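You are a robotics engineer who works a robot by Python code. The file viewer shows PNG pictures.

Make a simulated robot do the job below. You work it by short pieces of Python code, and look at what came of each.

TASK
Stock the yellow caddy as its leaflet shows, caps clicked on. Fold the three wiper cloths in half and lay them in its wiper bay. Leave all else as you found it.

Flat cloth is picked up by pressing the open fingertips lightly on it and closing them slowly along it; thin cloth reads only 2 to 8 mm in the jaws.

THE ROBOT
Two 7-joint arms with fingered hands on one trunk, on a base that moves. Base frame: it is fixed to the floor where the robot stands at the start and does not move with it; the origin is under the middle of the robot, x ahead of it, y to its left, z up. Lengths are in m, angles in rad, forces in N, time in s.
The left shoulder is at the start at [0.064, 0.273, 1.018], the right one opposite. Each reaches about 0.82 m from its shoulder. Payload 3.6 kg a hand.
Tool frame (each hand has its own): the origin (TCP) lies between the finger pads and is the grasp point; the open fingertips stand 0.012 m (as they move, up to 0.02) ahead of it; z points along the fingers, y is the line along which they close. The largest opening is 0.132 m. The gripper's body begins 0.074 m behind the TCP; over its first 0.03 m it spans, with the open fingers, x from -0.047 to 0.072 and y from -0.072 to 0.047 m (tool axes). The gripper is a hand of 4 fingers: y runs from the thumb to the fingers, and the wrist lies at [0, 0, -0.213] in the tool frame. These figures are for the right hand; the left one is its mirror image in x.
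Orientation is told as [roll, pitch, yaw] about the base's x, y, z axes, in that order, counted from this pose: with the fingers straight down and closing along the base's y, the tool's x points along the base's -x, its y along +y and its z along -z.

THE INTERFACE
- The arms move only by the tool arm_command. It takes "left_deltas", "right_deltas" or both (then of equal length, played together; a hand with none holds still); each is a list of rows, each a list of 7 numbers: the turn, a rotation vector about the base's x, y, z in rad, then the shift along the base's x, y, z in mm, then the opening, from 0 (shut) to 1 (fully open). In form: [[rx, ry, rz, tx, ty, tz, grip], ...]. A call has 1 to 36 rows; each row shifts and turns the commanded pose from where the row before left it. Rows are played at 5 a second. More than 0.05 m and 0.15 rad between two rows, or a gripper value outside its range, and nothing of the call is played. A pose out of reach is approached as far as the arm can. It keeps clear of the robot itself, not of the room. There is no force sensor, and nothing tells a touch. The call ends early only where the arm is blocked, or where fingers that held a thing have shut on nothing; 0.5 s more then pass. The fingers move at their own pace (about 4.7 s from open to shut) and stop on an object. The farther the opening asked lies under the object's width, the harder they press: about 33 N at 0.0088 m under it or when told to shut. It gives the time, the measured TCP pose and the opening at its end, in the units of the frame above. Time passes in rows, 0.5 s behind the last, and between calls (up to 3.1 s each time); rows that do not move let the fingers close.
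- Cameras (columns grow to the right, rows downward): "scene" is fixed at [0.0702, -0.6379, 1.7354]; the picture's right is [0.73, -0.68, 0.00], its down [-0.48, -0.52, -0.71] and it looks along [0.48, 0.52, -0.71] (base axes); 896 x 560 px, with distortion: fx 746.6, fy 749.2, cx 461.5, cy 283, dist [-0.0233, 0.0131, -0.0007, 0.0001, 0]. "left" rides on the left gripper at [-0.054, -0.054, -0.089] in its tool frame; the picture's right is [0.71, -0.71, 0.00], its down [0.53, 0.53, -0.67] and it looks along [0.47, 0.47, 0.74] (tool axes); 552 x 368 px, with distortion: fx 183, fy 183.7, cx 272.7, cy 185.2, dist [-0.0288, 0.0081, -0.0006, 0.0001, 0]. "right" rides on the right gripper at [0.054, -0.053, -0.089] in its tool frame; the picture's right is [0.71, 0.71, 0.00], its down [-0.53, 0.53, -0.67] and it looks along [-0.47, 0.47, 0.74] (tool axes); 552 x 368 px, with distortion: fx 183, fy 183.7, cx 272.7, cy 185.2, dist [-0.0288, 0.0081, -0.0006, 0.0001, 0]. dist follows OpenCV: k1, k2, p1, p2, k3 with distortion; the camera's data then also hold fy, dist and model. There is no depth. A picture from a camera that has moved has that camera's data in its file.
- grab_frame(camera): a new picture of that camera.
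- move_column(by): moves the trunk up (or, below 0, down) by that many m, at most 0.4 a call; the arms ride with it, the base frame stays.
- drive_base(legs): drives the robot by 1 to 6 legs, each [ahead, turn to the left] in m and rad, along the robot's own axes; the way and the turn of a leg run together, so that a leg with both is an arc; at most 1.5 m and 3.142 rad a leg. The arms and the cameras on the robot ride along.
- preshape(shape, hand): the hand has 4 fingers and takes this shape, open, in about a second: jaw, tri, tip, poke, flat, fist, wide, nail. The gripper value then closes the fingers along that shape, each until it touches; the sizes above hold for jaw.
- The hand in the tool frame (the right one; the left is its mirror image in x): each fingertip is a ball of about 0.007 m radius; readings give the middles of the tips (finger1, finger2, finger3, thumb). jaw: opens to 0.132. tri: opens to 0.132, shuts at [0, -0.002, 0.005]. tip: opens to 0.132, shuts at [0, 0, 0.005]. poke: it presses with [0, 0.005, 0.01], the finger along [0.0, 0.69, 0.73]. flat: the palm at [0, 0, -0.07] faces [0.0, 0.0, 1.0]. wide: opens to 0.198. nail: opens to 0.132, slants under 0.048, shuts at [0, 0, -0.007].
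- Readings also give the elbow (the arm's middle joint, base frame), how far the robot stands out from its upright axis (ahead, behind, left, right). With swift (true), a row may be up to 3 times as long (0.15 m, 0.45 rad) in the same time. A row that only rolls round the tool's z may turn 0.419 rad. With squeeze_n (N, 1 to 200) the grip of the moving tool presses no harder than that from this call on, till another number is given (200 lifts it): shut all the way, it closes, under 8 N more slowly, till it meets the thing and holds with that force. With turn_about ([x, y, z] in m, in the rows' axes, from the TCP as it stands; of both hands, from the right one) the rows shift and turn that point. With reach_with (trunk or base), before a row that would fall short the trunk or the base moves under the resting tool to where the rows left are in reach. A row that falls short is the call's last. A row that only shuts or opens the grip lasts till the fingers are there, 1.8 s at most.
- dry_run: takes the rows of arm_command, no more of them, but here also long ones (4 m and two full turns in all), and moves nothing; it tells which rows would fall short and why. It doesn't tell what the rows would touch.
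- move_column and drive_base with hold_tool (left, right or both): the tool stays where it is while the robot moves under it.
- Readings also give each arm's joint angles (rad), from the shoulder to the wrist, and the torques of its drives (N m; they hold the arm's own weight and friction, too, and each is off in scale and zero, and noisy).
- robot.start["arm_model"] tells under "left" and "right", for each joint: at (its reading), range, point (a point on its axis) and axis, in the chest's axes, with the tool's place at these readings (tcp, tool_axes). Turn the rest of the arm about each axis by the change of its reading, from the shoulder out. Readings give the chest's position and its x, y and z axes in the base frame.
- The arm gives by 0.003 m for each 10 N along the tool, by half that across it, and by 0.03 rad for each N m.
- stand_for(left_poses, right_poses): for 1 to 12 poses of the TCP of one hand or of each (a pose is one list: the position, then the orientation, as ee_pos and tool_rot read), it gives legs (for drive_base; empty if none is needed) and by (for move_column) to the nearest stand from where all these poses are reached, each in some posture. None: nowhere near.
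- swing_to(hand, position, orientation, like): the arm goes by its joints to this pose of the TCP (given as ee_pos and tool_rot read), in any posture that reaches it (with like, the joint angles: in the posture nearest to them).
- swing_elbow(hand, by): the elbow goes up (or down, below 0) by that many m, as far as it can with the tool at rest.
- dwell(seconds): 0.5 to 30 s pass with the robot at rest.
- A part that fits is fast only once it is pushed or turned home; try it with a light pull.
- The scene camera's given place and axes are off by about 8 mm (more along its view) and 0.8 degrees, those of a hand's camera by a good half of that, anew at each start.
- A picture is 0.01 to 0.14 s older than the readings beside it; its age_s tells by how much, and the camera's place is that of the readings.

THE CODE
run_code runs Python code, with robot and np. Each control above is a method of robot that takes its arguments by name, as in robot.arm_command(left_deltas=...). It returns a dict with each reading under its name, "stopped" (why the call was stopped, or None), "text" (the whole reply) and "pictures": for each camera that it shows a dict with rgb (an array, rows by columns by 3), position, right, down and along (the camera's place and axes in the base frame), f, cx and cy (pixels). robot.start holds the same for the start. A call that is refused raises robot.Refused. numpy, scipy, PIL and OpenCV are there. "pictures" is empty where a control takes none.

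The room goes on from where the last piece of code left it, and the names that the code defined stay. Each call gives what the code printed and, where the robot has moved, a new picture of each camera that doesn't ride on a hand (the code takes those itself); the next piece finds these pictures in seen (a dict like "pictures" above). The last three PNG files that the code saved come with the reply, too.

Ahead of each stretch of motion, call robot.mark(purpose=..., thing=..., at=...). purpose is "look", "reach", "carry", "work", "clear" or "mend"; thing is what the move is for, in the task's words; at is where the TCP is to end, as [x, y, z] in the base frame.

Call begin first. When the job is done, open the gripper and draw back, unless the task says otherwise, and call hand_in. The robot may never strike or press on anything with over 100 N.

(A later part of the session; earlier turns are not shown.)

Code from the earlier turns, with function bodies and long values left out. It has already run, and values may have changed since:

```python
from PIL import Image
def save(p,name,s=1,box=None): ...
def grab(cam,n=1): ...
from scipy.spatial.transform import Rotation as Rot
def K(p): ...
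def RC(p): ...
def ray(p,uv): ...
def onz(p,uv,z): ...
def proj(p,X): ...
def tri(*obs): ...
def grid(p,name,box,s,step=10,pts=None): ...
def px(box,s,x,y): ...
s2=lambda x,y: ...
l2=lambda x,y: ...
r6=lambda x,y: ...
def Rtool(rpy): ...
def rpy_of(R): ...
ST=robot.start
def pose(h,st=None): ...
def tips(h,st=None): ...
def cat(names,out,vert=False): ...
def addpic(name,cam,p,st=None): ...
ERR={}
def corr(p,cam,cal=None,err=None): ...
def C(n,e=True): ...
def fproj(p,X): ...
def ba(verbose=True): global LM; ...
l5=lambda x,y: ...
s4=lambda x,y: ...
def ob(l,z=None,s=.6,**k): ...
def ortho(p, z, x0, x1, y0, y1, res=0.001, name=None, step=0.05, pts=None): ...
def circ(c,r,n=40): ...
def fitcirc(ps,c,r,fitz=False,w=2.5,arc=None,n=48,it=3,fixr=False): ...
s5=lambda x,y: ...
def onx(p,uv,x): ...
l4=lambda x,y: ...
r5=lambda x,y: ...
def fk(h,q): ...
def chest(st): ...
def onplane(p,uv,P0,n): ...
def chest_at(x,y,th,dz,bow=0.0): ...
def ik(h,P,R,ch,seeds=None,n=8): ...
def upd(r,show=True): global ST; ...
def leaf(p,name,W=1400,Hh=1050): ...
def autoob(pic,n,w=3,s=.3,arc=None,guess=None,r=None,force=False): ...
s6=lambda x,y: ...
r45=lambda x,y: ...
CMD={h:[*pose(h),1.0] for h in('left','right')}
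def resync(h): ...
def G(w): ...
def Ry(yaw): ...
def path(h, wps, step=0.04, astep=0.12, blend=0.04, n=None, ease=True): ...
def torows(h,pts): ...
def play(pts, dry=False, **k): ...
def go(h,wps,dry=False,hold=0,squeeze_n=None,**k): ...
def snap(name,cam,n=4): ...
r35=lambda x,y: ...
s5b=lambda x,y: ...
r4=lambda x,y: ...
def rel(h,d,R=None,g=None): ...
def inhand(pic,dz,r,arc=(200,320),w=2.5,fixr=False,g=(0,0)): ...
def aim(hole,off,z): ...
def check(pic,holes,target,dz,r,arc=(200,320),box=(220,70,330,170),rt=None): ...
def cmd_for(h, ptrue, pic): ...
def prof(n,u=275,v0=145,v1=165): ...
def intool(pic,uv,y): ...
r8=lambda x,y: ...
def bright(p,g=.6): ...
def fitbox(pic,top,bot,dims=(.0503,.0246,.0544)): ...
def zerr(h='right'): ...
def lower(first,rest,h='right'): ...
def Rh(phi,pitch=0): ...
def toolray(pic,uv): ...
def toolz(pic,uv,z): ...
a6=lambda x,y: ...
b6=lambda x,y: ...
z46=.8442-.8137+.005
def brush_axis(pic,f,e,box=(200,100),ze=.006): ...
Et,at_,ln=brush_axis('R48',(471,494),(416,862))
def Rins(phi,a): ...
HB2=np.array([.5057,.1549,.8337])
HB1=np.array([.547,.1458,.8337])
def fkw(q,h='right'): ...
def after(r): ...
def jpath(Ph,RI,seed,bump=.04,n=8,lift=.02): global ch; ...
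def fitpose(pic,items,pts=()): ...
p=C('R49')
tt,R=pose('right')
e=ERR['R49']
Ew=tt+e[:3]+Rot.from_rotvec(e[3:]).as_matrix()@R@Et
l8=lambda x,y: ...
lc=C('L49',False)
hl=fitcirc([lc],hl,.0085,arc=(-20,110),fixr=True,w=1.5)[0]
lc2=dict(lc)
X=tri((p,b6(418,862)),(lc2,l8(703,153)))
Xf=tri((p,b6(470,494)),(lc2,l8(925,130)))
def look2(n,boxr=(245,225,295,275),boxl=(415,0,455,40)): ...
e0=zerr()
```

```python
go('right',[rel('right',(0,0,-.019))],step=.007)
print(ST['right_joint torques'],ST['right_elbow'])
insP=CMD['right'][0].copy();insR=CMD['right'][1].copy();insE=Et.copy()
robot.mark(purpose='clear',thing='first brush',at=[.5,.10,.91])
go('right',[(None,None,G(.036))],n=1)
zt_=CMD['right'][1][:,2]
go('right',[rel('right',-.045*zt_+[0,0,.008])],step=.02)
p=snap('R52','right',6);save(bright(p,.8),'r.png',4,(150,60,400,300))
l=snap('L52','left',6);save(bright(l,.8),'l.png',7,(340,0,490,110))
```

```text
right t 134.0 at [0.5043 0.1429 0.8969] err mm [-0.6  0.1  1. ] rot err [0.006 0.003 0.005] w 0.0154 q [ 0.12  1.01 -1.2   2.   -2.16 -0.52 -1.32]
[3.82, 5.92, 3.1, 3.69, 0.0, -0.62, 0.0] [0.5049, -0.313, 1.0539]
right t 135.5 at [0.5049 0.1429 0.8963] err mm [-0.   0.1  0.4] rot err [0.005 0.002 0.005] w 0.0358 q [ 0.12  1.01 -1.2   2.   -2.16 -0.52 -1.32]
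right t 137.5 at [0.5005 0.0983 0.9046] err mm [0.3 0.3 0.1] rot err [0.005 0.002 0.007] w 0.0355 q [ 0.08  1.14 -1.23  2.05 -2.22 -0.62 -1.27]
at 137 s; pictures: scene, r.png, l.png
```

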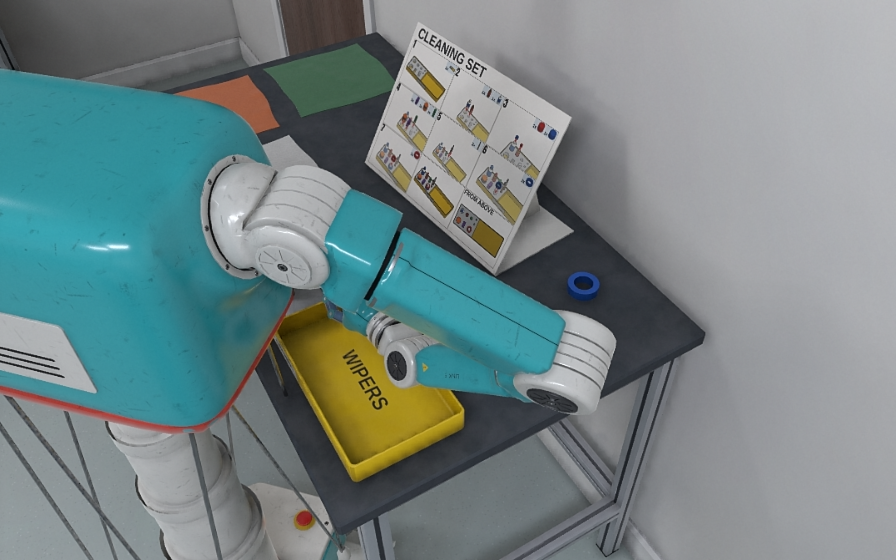

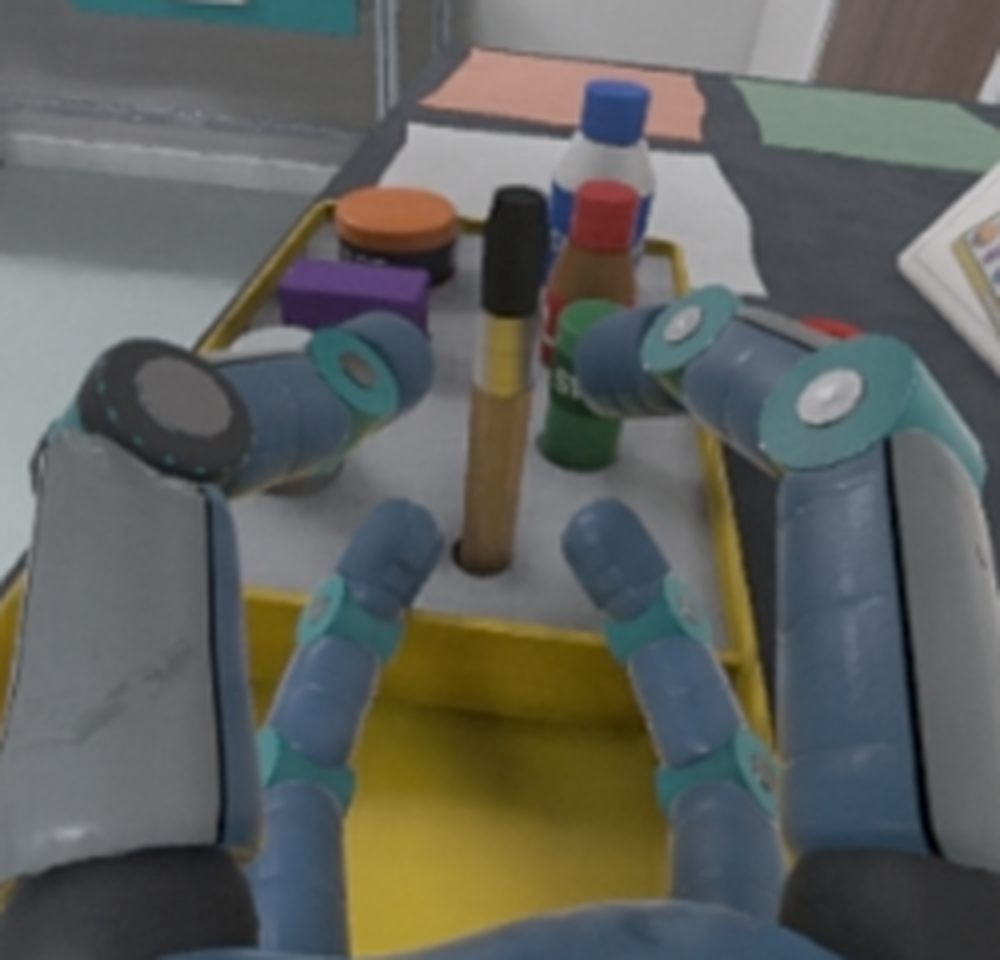

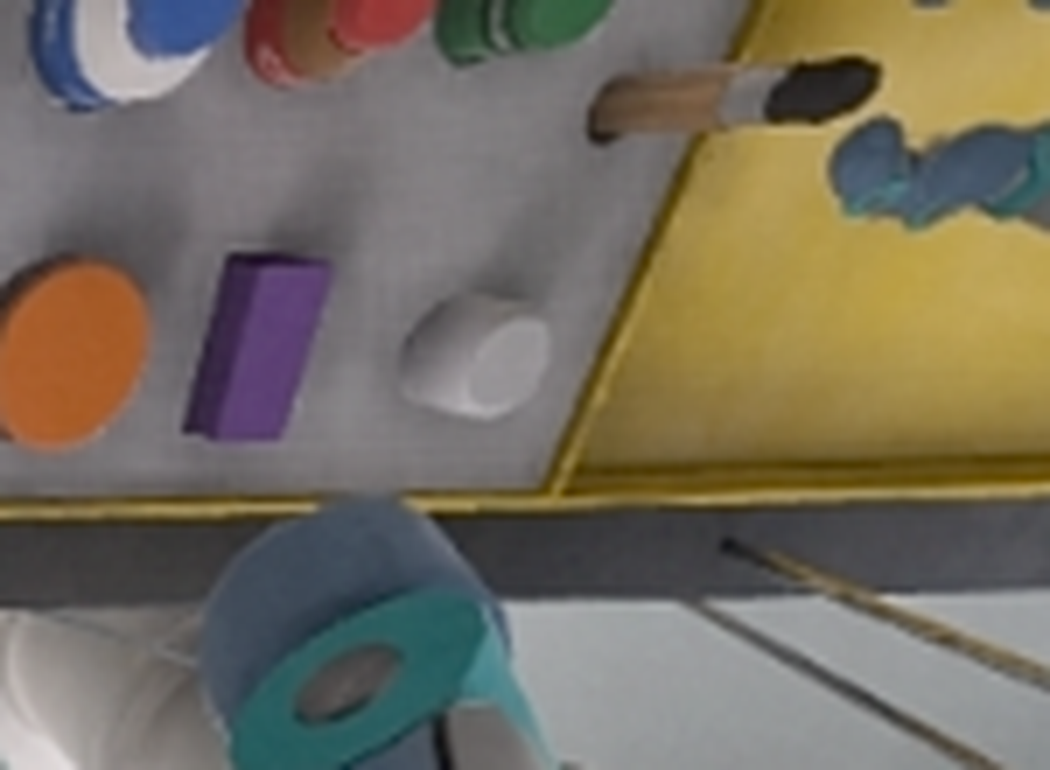

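```python
P2=np.array([.7193,-.2173,.842]);R2_=Ry(np.radians(24.7))
wp=jpath(P2,R2_,[.4,1.75,-1.0,1.85,1.6,-.9,-1.2],bump=.045,lift=.035)+[(P2,R2_)]
for p,R in wp: print(p.round(3),R[:,2].round(2),(p+R@[.054,-.053,-.089]).round(2))
go('right',wp,dry=True,blend=.02)
```

```text
(np.float64(0.0), array([ 0.3819,  1.7058, -1.0238,  1.8139,  1.5637, -0.8942, -1.1894]), array([ 0.5438, -0.3602,  1.2704]))
[0.593 0.068 0.901] [ 0.37  0.92 -0.14] [ 0.58 -0.01  0.99]
[0.675 0.018 0.894] [ 0.59  0.74 -0.3 ] [ 0.66 -0.05  0.99]
[ 0.737 -0.047  0.886] [ 0.73  0.5  -0.47] [ 0.72 -0.11  0.98]
[ 0.773 -0.117  0.877] [ 0.74  0.23 -0.63] [ 0.76 -0.17  0.98]
[ 0.781 -0.179  0.869] [ 0.64  0.   -0.77] [ 0.76 -0.23  0.97]
[ 0.768 -0.221  0.864] [ 0.45 -0.13 -0.88] [ 0.75 -0.28  0.96]
[ 0.743 -0.234  0.865] [ 0.21 -0.14 -0.97] [ 0.72 -0.3   0.96]
[ 0.719 -0.217  0.877] [ 0.  0. -1.] [ 0.69 -0.29  0.97]
[ 0.719 -0.217  0.842] [ 0.  0. -1.] [ 0.69 -0.29  0.93]
31 every row is in reach
right fingertips at the last pose, as now bent (base frame): [[0.696, -0.228, 0.837], [0.709, -0.195, 0.837], [0.742, -0.207, 0.838], [0.729, -0.239, 0.837]]
at 137 s; pictures: scene
```

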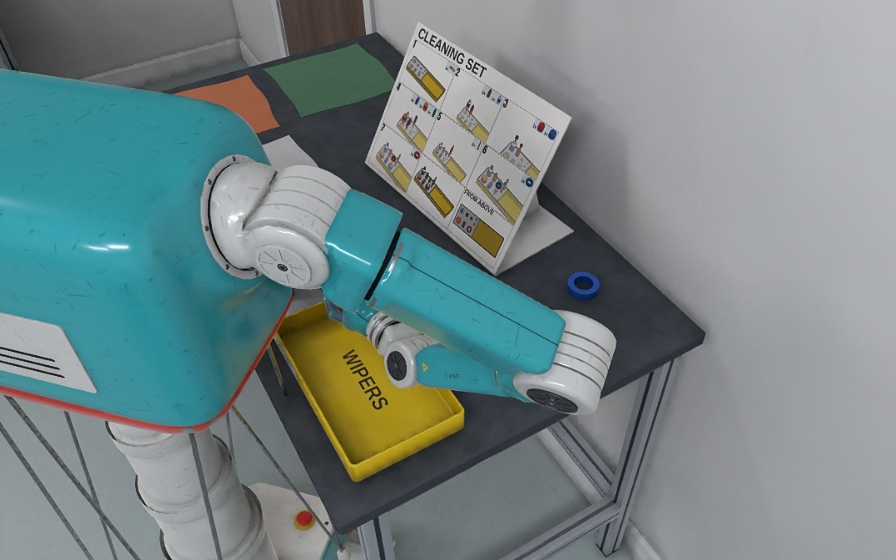

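```python
def straighten(wp,k=.5,zmin=None):
    p0=CMD['right'][0];n=len(wp)-1;p1=wp[n-1][0];out=[]
    for i,(p,R) in enumerate(wp[:n]):
        q=p*(1-k)+k*(p0+(p1-p0)*(i+1)/n);q[2]=max(p[2],zmin or 0) if i<n-1 else p[2];out.append((q,R))
    return out+wp[n:]
wp=straighten(wp,.5,.885);wp[0][0][2]=.91;wp[1][0][2]=.903
rows=torows('right',path('right',wp,blend=.02,astep=.14));txt=robot.dry_run(right_deltas=rows)['text'];print(len(rows),txt)
assert txt.startswith('every')
robot.mark(purpose='reach',thing='second brush',at=[.7193,-.2173,.814])
go('right',wp,blend=.02,astep=.14)
p=snap('R53','right',6);grid(bright(p,.8),'r.png',(200,70,350,250),6,10)
```

```text
27 every row is in reach
right fingertips at the last pose, as now bent (base frame): [[0.696, -0.227, 0.838], [0.709, -0.194, 0.838], [0.742, -0.206, 0.838], [0.729, -0.239, 0.837]]
right t 143.4 at [ 0.7191 -0.2161  0.8422] err mm [-0.2  1.2  0.2] rot err [-0.001 -0.003 -0.003] w 0.0355 q [-0.02  1.47 -0.49  1.74  1.37 -1.08 -1.21]
at 143 s; pictures: scene, r.png
```

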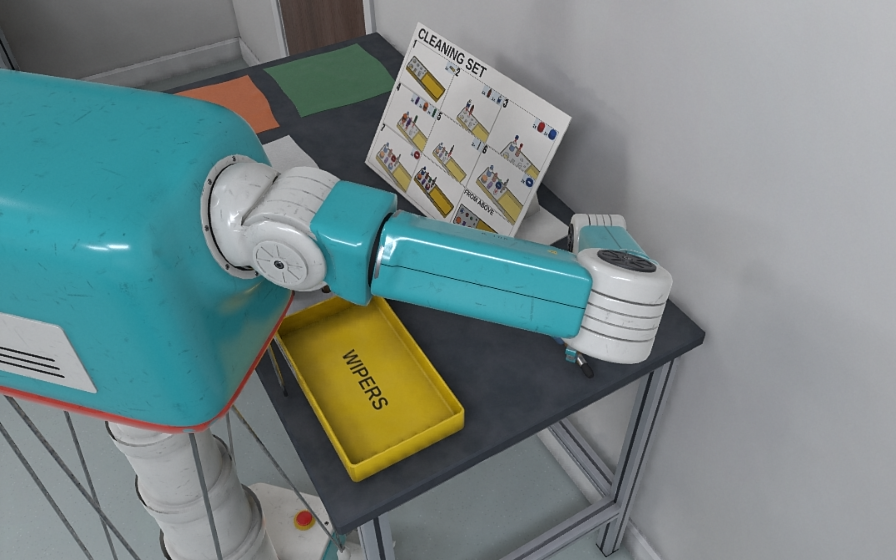

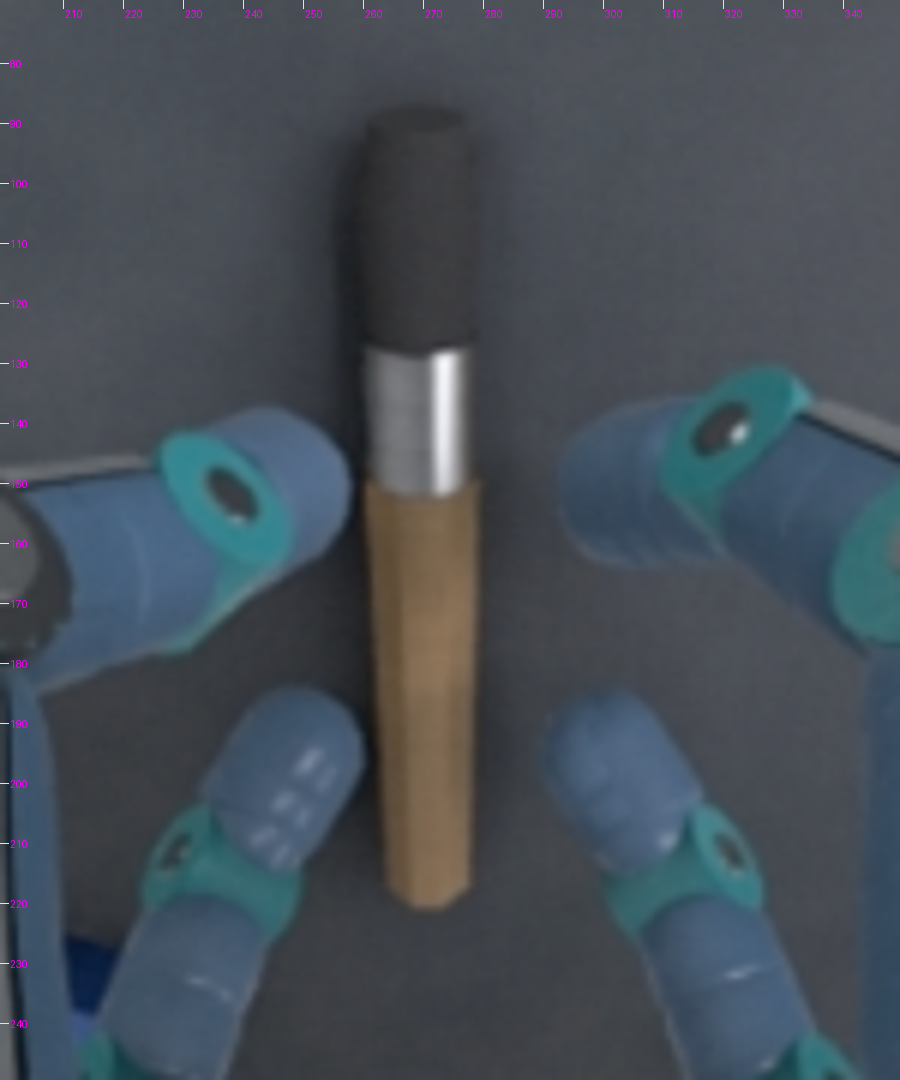

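```python
for z in(.0275,.0295,.0315,.0335):
    q=[toolz('R53',a6(*a),z) for a in[(365,481),(480,480),(386,884),(471,884)]];F=(q[0]+q[1])/2;E=(q[2]+q[3])/2
    print(z,np.linalg.norm(q[0]-q[1]).round(4),np.linalg.norm(F-E).round(4),np.linalg.norm(toolz('R53',a6(430,908),z-.0063)-toolz('R53',a6(424,496),z-.0063)).round(4),F,E)
q=[toolz('R46',a6(*a),z46) for a in[(403,503),(514,502),(415,880),(497,878)]];print('first',(q[0]+q[1])/2,(q[2]+q[3])/2)
```

```text
0.0275 0.0139 0.0777 0.0777 [ 0.0018 -0.0058  0.0275] [-0.0532  0.0492  0.0275]
0.0295 0.0141 0.0791 0.0791 [ 0.0009 -0.0049  0.0295] [-0.055   0.051   0.0295]
0.0315 0.0144 0.0804 0.0806 [-0.     -0.0041  0.0315] [-0.0569  0.0528  0.0315]
0.0335 0.0146 0.0818 0.082 [-0.0009 -0.0032  0.0335] [-0.0587  0.0546  0.0335]
first [-0.002   0.0032  0.0355] [-0.0569  0.0587  0.0355]
at 143 s; pictures: none, as the robot has not moved
```

```python
R=CMD['right'][1];lat=R@np.array([1,1,0])/2**.5;alo=R@np.array([1,-1,0])/2**.5
d=-.0031*lat+.0058*alo
e0=zerr()
go('right',[rel('right',d+[0,0,-.012]),rel('right',d+[0,0,-.0237])],step=.01,blend=.003)
print('contact mm',(zerr()-e0)*1000,ST['right_joint torques'])
p=snap('R54','right',6);grid(bright(p,.8),'r.png',(200,100,350,270),6,10)
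```

```text
right t 144.5 at [ 0.72   -0.2236  0.8184] err mm [-0.2  0.2  0.1] rot err [-0.001 -0.003 -0.003] w 0.0355 q [-0.02  1.42 -0.52  1.68  1.33 -1.06 -1.24]
contact mm -0.09999999999998899 [4.79, 12.67, 5.34, 0.54, 0.03, 0.0, 0.03]
at 145 s; pictures: scene, r.png
```

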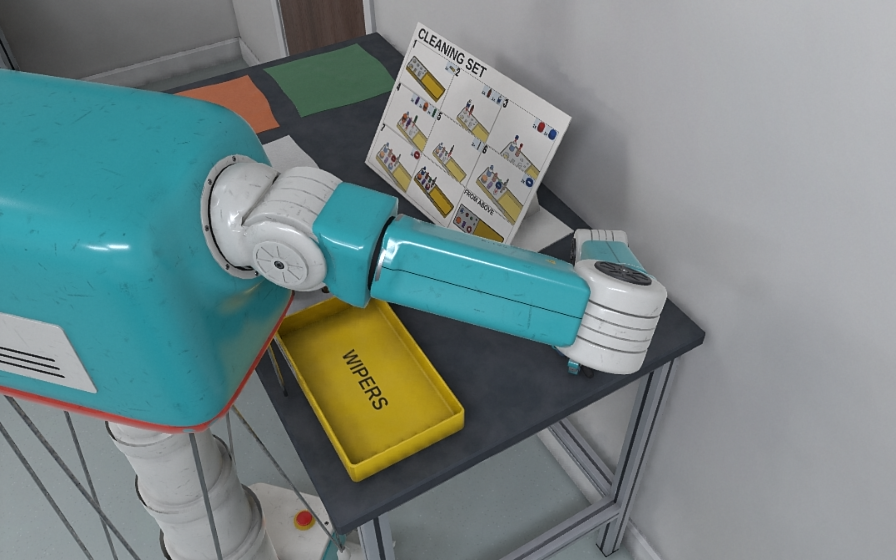

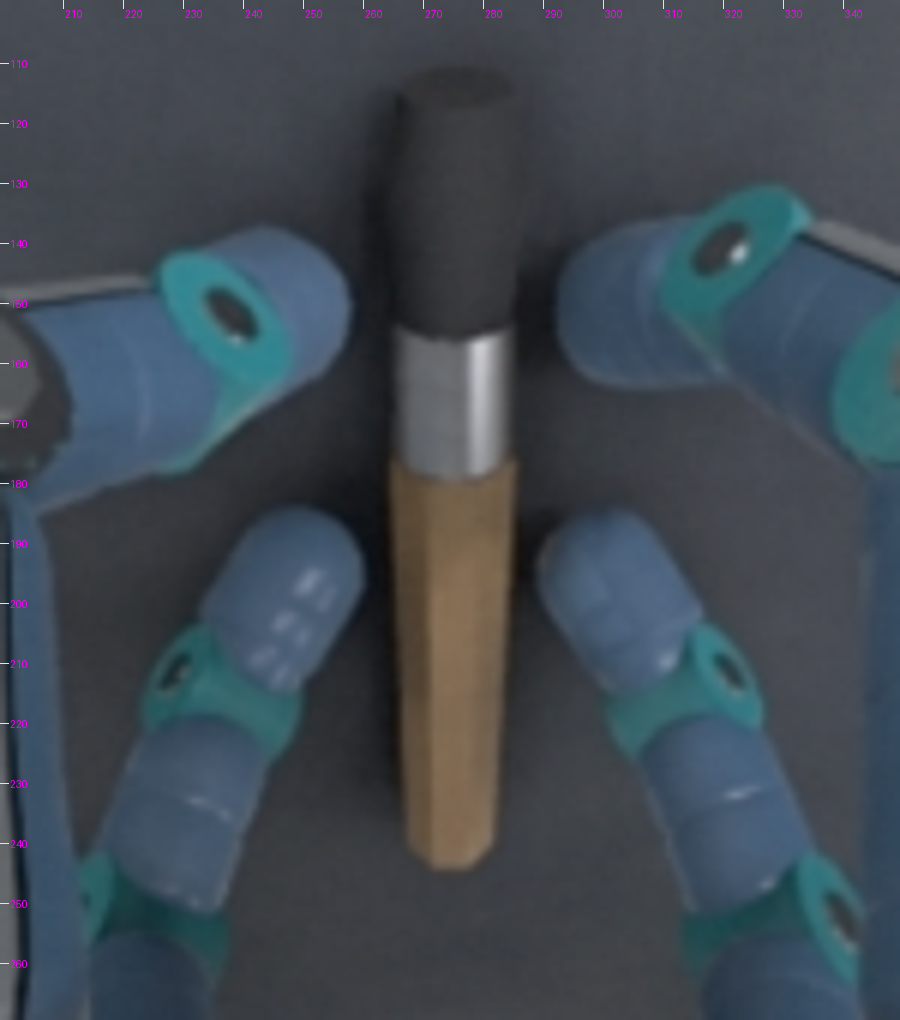

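```python
zs=np.arange(.003,.012,.001);Ls=[np.linalg.norm(toolz('R54',b6(450,870),z-.0063)-toolz('R54',b6(453,480),z-.0063)) for z in zs]
zax=np.interp(.0805,Ls,zs);print(zax)
dz=float(np.clip(zax-.0058,0.001,.003))
go('right',[rel('right',.002*alo+[0,0,-dz])],n=1)
go('right',[(None,None,0)],n=1,squeeze_n=15)
print(ST['right_fingertips']);p=snap('R55','right',6)
robot.mark(purpose='carry',thing='second brush',at=[.547,.135,.897])
go('right',[rel('right',(0,0,.04))],step=.01)
print(ST['right_fingertips'])
p=snap('R56','right',6);grid(bright(p,.8),'r.png',(200,100,350,270),6,10)
```

```text
0.008703835390899192
right t 145.1 at [ 0.7197 -0.2249  0.8157] err mm [0.2 0.8 0.3] rot err [-0.001 -0.003 -0.005] w 0.0355 q [-0.02  1.42 -0.52  1.67  1.33 -1.05 -1.25]
right t 146.5 at [ 0.7197 -0.2248  0.8158] err mm [0.2 0.9 0.4] rot err [-0.001 -0.003 -0.004] w 0.0205 q [-0.02  1.42 -0.52  1.67  1.33 -1.05 -1.25]
[[0.0164, -0.0002, 0.0044], [-0.0003, 0.0163, 0.0038], [-0.0143, 0.0, 0.0044], [-0.0003, -0.0124, 0.0037]]
right t 148.0 at [ 0.7197 -0.2246  0.8558] err mm [0.2 1.1 0.4] rot err [-0.001 -0.003 -0.004] w 0.0205 q [-0.05  1.52 -0.46  1.75  1.41 -1.07 -1.23]
[[0.0148, -0.0004, 0.0035], [-0.0003, 0.0163, 0.0038], [-0.0143, 0.0, 0.0044], [-0.0003, -0.0124, 0.0037]]
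at 148 s; pictures: scene, r.png
```

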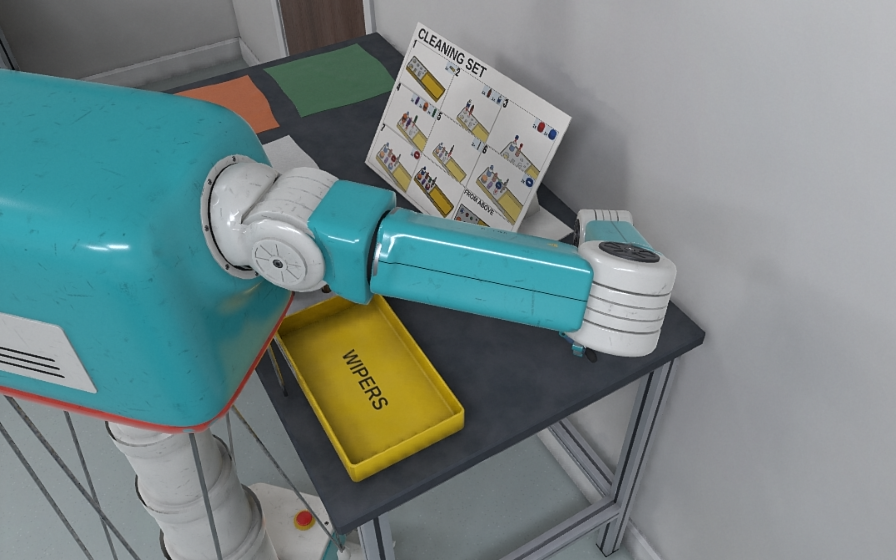

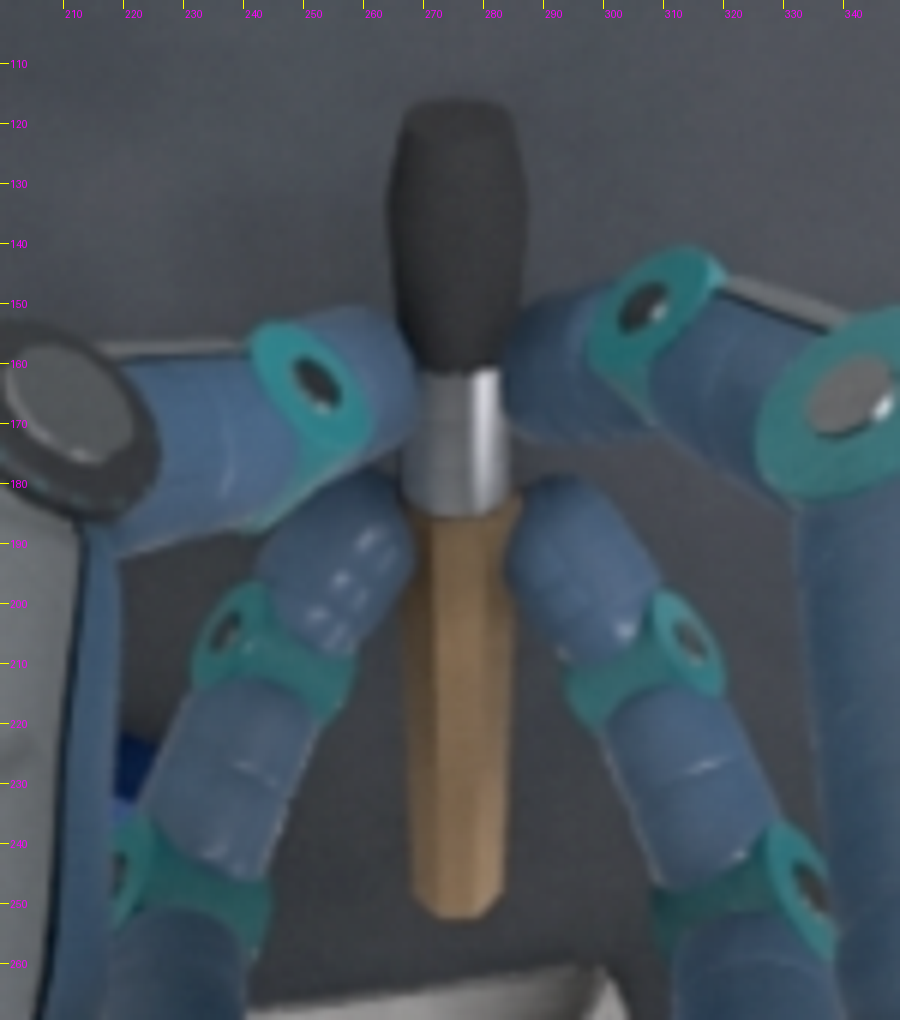

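```python
zs=np.arange(-.002,.01,.001)
ze=np.interp(.0798,[brush_axis('R56',(461,496),(458,891),ze=z)[2] for z in zs],zs);print(ze)
Et,at_,ln=brush_axis('R56',(461,496),(458,891),ze=ze);print(Et,at_)
learn=(insP+insR@insE-HB2)*[1,1,0];print(learn)
RI=Rins(np.radians(82),at_);Ph=HB1+learn+[0,0,.0085]-RI@Et;print(Ph,rpy_of(RI),RI[:,2])
wp=jpath(Ph,RI,[.15,1.1,-1.15,2.1,-1.9,-.45,-1.5],bump=.05,lift=.03)+[(Ph,RI)]
wp=straighten(wp,.45,.905)
for i in range(len(wp)-2):
    p,R=wp[i];p[2]+=max(0,.862-(p+R@Et)[2])
for p,R in wp: print(p.round(3),(p+R@Et).round(3),(p-.213*R[:,2]).round(2))
rows=torows('right',path('right',wp,blend=.02,astep=.13));txt=robot.dry_run(right_deltas=rows)['text'];print(len(rows),txt)
```

```text
0.0009516226757275807
[-0.0595  0.0625  0.0009] [ 0.7019 -0.7105  0.0507]
[ 0.0023 -0.0075 -0.    ]
[0.547  0.1333 0.9283] [-1.6421  0.778   2.9517] [0.1391 0.989  0.0507]
(np.float64(0.0), array([ 0.2177,  1.1598, -1.197 ,  2.1188, -2.0024, -0.5869, -1.2429]), array([ 0.5353, -0.3232,  1.0991]))
[ 0.727 -0.212  0.905] [ 0.734 -0.127  0.893] [ 0.67 -0.18  1.11]
[ 0.735 -0.182  0.905] [ 0.72  -0.101  0.881] [ 0.63 -0.15  1.09]
[ 0.737 -0.137  0.905] [ 0.704 -0.067  0.867] [ 0.59 -0.13  1.05]
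[ 0.727 -0.08   0.918] [ 0.683 -0.027  0.866] [ 0.55 -0.12  1.03]
[ 0.702 -0.018  0.938] [0.656 0.016 0.874] [ 0.53 -0.12  1.01]
[0.661 0.042 0.953] [0.623 0.059 0.877] [ 0.52 -0.11  0.99]
[0.607 0.094 0.96 ] [0.587 0.1   0.876] [ 0.51 -0.1   0.97]
[0.547 0.133 0.958] [0.549 0.138 0.872] [ 0.52 -0.08  0.95]
[0.547 0.133 0.928] [0.549 0.138 0.842] [ 0.52 -0.08  0.92]
28 every row is in reach
right fingertips at the last pose, as now bent (base frame): [[0.558, 0.136, 0.94], [0.559, 0.137, 0.918], [0.538, 0.139, 0.919], [0.538, 0.138, 0.939]]
at 148 s; pictures: scene
```

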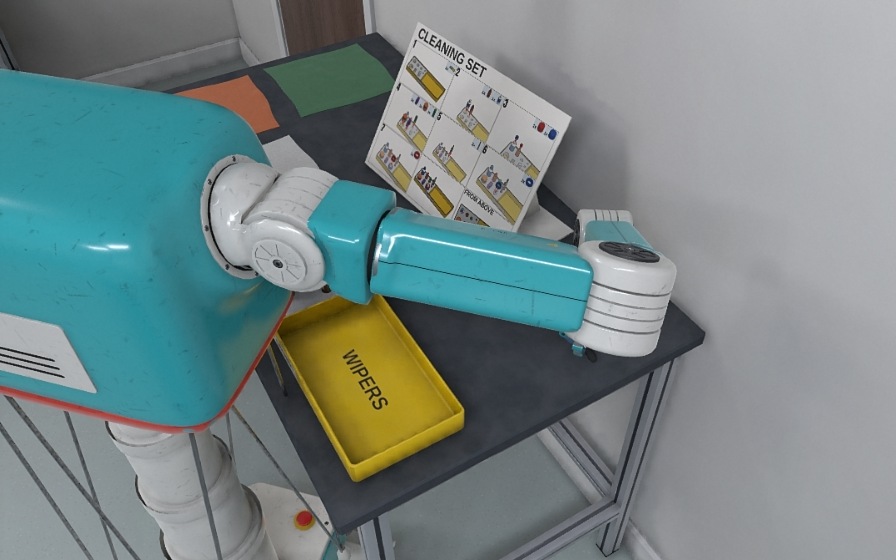

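```python
a_flat=at_*[1,1,0];a_flat/=np.linalg.norm(a_flat)
RI=Rins(np.radians(82),a_flat);Ph=HB1+learn+[0,0,.0085]-RI@Et
wp=jpath(Ph,RI,[.15,1.1,-1.15,2.1,-1.9,-.45,-1.5],bump=.05,lift=.03)+[(Ph,RI)]
wp=straighten(wp,.45,.905)
rows=torows('right',path('right',wp,blend=.02,astep=.13));txt=robot.dry_run(right_deltas=rows)['text'];assert txt.startswith('every')
go('right',wp,blend=.02,astep=.13)
print(ST['right_fingertips'])
look2('57',boxr=(252,230,302,280),boxl=(415,0,455,40))
save(bright(C('R57'),.8),'r2.png',4,(150,60,400,300))
```

```text
(np.float64(0.0), array([ 0.2063,  1.1642, -1.1577,  2.1525, -1.9213, -0.5055, -1.309 ]), array([ 0.5342, -0.3251,  1.1002]))
right t 154.2 at [0.5474 0.1386 0.9289] err mm [-0.2  1.   0.5] rot err [-0.004  0.003  0.005] w 0.0205 q [ 0.17  1.1  -1.14  2.06 -2.07 -0.51 -1.2 ]
[[0.0148, -0.0004, 0.0035], [-0.0003, 0.0163, 0.0038], [-0.0143, 0.0, 0.0044], [-0.0003, -0.0124, 0.0037]]
at 154 s; pictures: scene, r.png, r2.png
```

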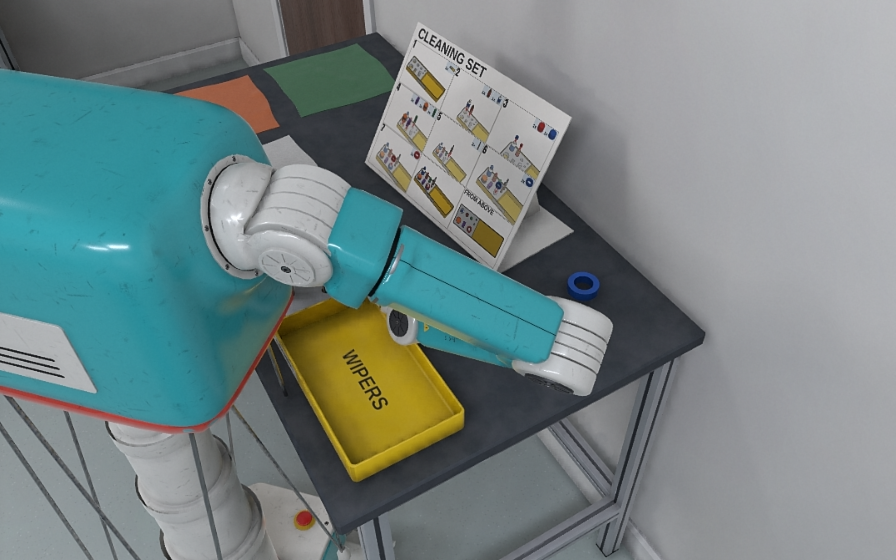

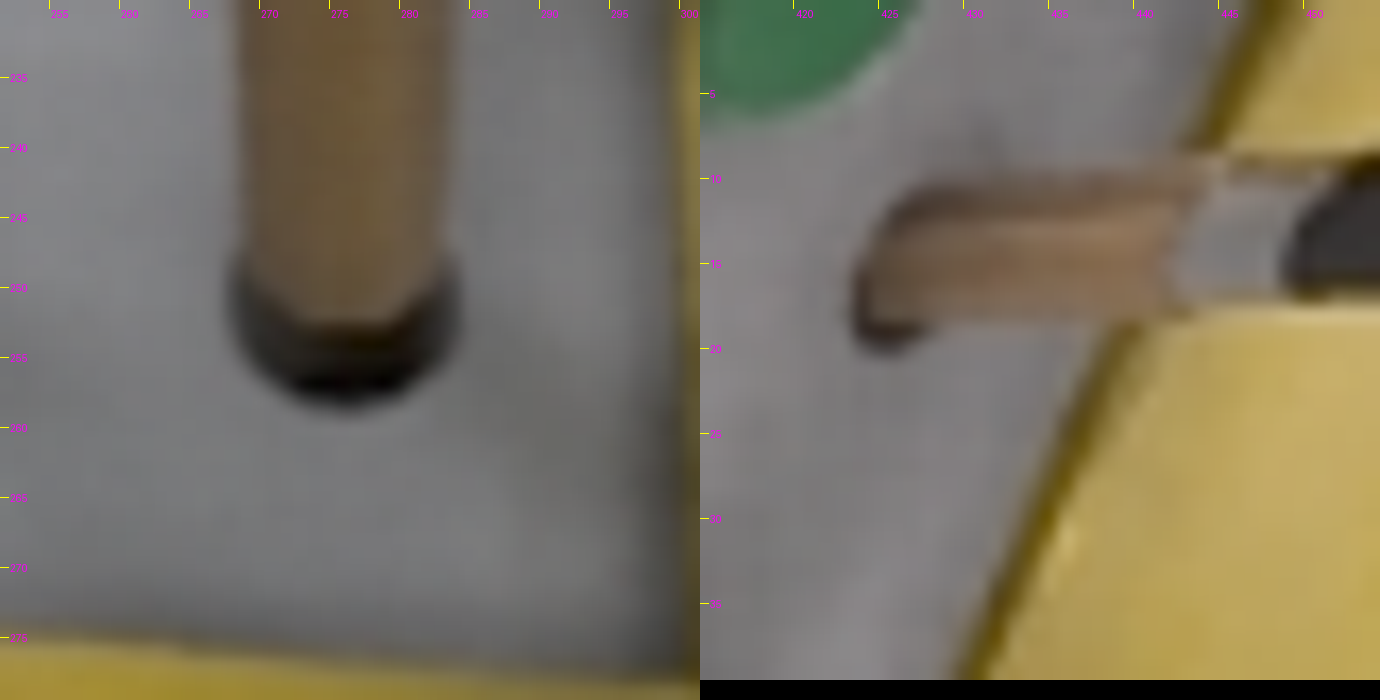

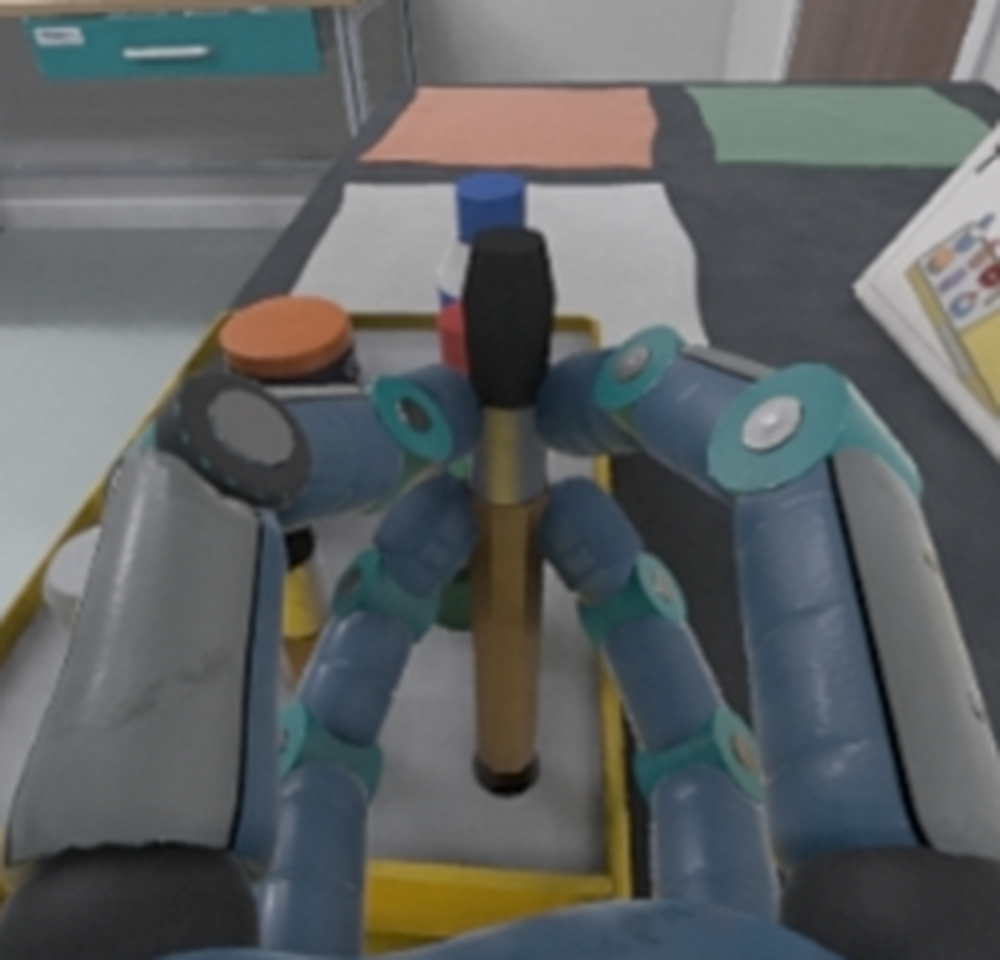

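```python
e0=zerr()
go('right',[rel('right',(0,0,-.0135))],n=3)
print(zerr()-e0,ST['right_joint torques'])
p=snap('R58','right',6);grid(bright(p,.7),'r.png',(252,225,302,275),12,5)
```

```text
right t 155.2 at [0.5475 0.1385 0.9154] err mm [-0.1  0.9  0.5] rot err [-0.004  0.003  0.005] w 0.0205 q [ 0.18  1.08 -1.17  2.01 -2.1  -0.53 -1.18]
0.0 [3.82, 6.75, 3.8, 3.59, 0.04, -0.59, -0.03]
at 155 s; pictures: scene, r.png
```

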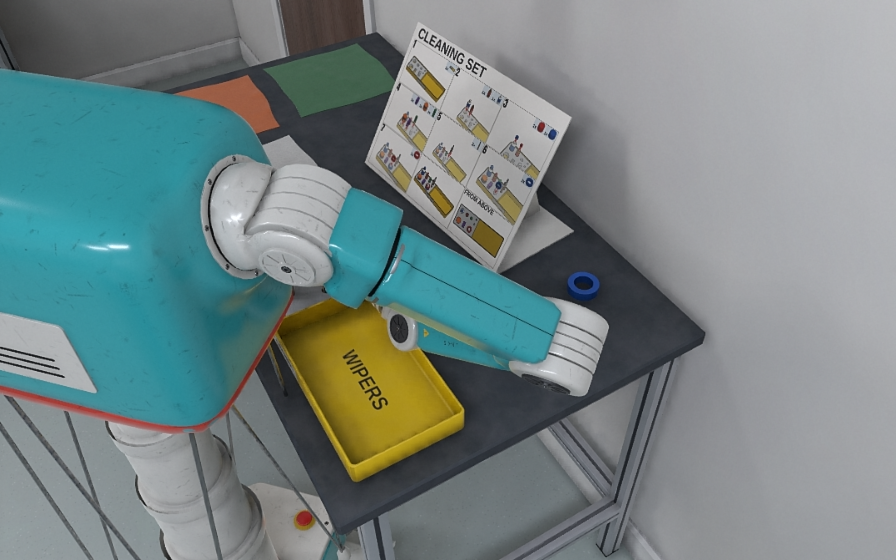

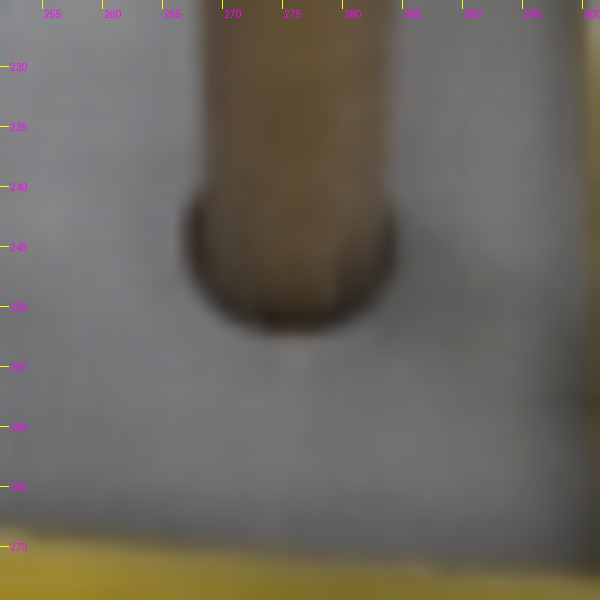

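```python
zt_=CMD['right'][1][:,2]
go('right',[rel('right',np.array([-.0003,0,-.017])-.0005*zt_)],step=.007)
print(ST['right_joint torques'])
robot.mark(purpose='clear',thing='second brush',at=[.54,.09,.91])
go('right',[(None,None,G(.034))],n=1)
go('right',[rel('right',-.045*zt_+[0,0,.01])],step=.02)
p=snap('R59','right',6);save(bright(p,.8),'l.png',4,(150,60,400,300))
PB=np.array([.8435,-.1225,.85]);RB=Ry(np.radians(22))
wp=jpath(PB,RB,[.5,1.4,-.9,1.25,1.5,-1.2,-1.2],bump=.045,lift=.03)+[(PB,RB)]
wp=straighten(wp,.6,.89);wp=[(p,R,CMD['right'][2]+(G(.074)-CMD['right'][2])*min(1,(i+1)/6)) for i,(p,R) in enumerate(wp)]
for p,R,g in wp: print(p.round(3),R[:,2].round(2),(p+R@[.054,-.053,-.089]).round(2))
go('right',wp,dry=True,blend=.02,astep=.14)
```

```text
right t 156.5 at [0.5475 0.1384 0.8979] err mm [ 0.3  1.3 -0. ] rot err [-0.004  0.003  0.007] w 0.0205 q [ 0.19  1.05 -1.21  1.94 -2.14 -0.57 -1.14]
[4.3, 7.26, 3.8, 3.64, 0.04, -0.61, -0.03]
right t 157.6 at [0.5474 0.1381 0.898 ] err mm [0.2 1.  0.1] rot err [-0.004  0.003  0.005] w 0.0349 q [ 0.19  1.05 -1.21  1.94 -2.14 -0.57 -1.14]
right t 158.9 at [0.5415 0.0935 0.9081] err mm [0.6 1.  0.2] rot err [ 0.    -0.001 -0.002] w 0.0349 q [ 0.13  1.17 -1.23  2.   -2.18 -0.67 -1.11]
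(np.float64(0.0), array([ 0.6885,  1.2491, -0.9074,  1.2713,  1.4529, -1.2798, -1.2735]), array([ 0.6118, -0.2732,  1.1788]))
[0.61  0.069 0.919] [ 0.46  0.89 -0.04] [ 0.58 -0.01  1.  ]
[0.675 0.036 0.929] [ 0.74  0.67 -0.11] [ 0.63 -0.04  1.01]
[ 0.731 -0.006  0.932] [ 0.91  0.36 -0.21] [ 0.68 -0.07  1.01]
[ 0.774 -0.049  0.926] [ 0.93  0.03 -0.36] [ 0.71 -0.1   1.01]
[ 0.802 -0.087  0.91 ] [ 0.8  -0.23 -0.55] [ 0.74 -0.13  1.  ]
[ 0.82  -0.114  0.89 ] [ 0.56 -0.34 -0.76] [ 0.77 -0.15  0.99]
[ 0.832 -0.125  0.89 ] [ 0.27 -0.26 -0.93] [ 0.79 -0.17  0.99]
[ 0.844 -0.122  0.88 ] [ 0.  0. -1.] [ 0.81 -0.19  0.97]
[ 0.844 -0.122  0.85 ] [ 0.  0. -1.] [ 0.81 -0.19  0.94]
27 every row is in reach
right fingertips at the last pose, as now bent (base frame): [[0.822, -0.131, 0.846], [0.835, -0.1, 0.846], [0.866, -0.113, 0.846], [0.852, -0.143, 0.846]]
at 160 s; pictures: scene, l.png
```

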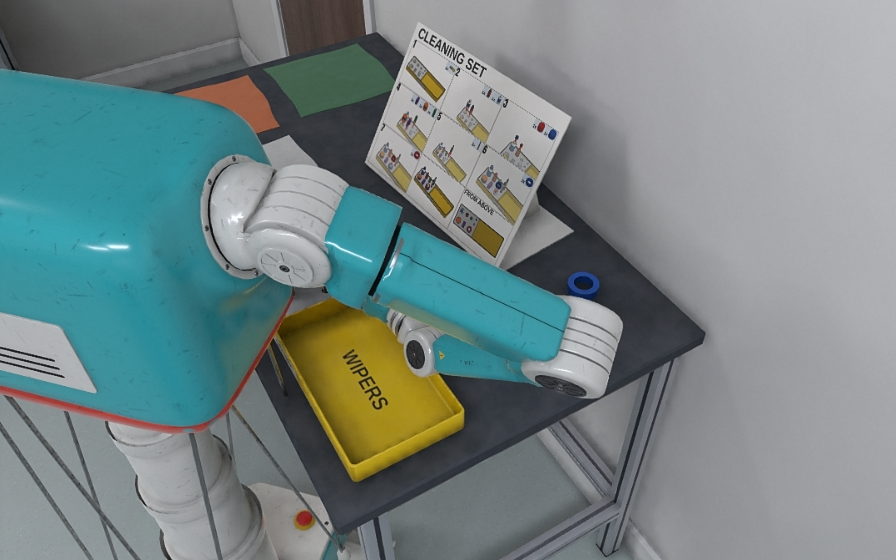

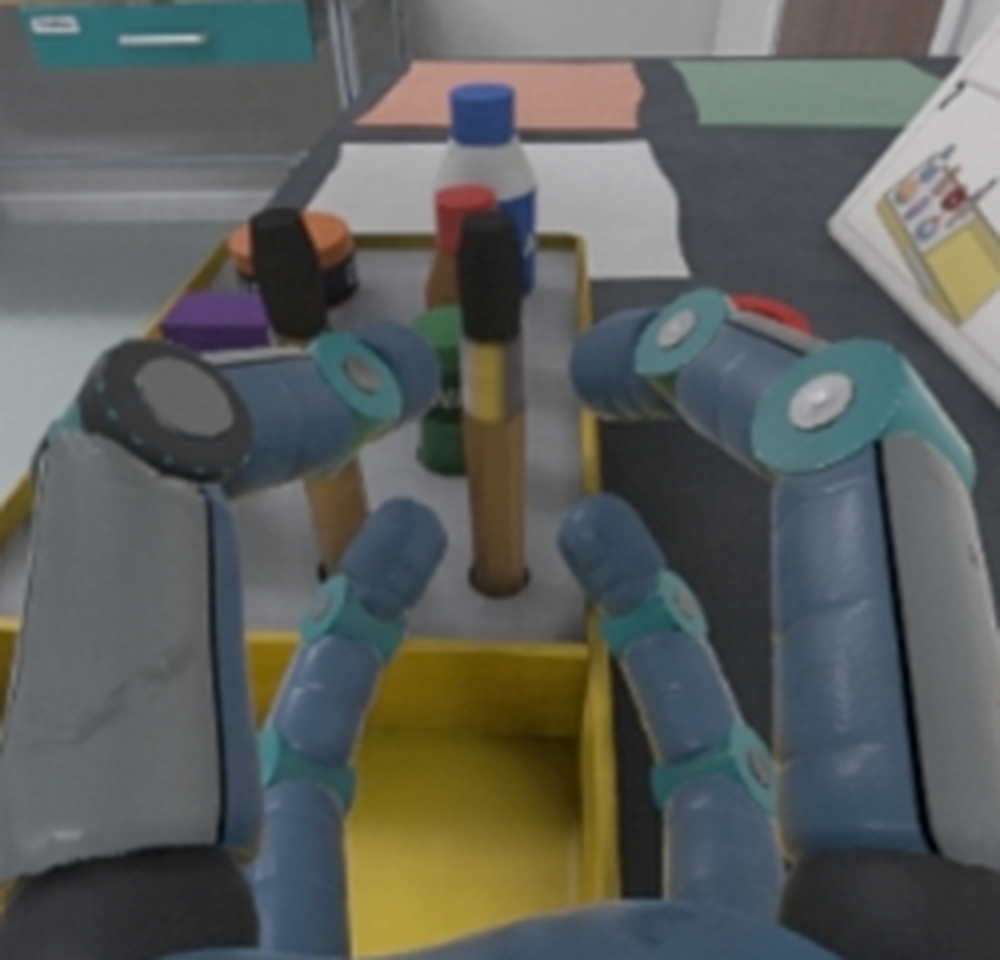

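```python
for i,dy in zip((1,2,3,4),(.015,.03,.03,.02)): wp[i][0][1]-=dy
robot.mark(purpose='reach',thing='blue ring',at=[.8435,-.1225,.815])
go('right',wp,blend=.02,astep=.14)
p=snap('R60','right',6)
for z in(.812,.815,.818): print(fitcirc([p],[.8444,-.1205,z],.0273,w=5,arc=(-20,160)),fitcirc([p],[.8444,-.1205,z],.0165,w=4,arc=(160,340)))
grid(bright(p,.8),'r.png',(200,70,350,220),6,10,fproj(p,circ([.8444,-.1205,.815],.0273)))
```

```text
right t 166.9 at [ 0.8444 -0.1219  0.8506] err mm [0.9 0.6 0.6] rot err [-0.002 -0.003 -0.003] w 0.0733 q [ 0.42  0.78 -0.01  1.2   0.74 -1.68 -1.52]
(array([ 0.8424, -0.1251,  0.812 ]), np.float64(0.0276), 0.09, 48) (array([ 0.8425, -0.1247,  0.812 ]), np.float64(0.0169), 0.09, 48)
(array([ 0.8418, -0.1266,  0.815 ]), np.float64(0.0269), 0.1, 48) (array([ 0.8419, -0.1263,  0.815 ]), np.float64(0.0165), 0.1, 48)
(array([ 0.8412, -0.1282,  0.818 ]), np.float64(0.0263), 0.1, 48) (array([ 0.8412, -0.128 ,  0.818 ]), np.float64(0.0159), 0.07, 48)
at 167 s; pictures: scene, r.png
```

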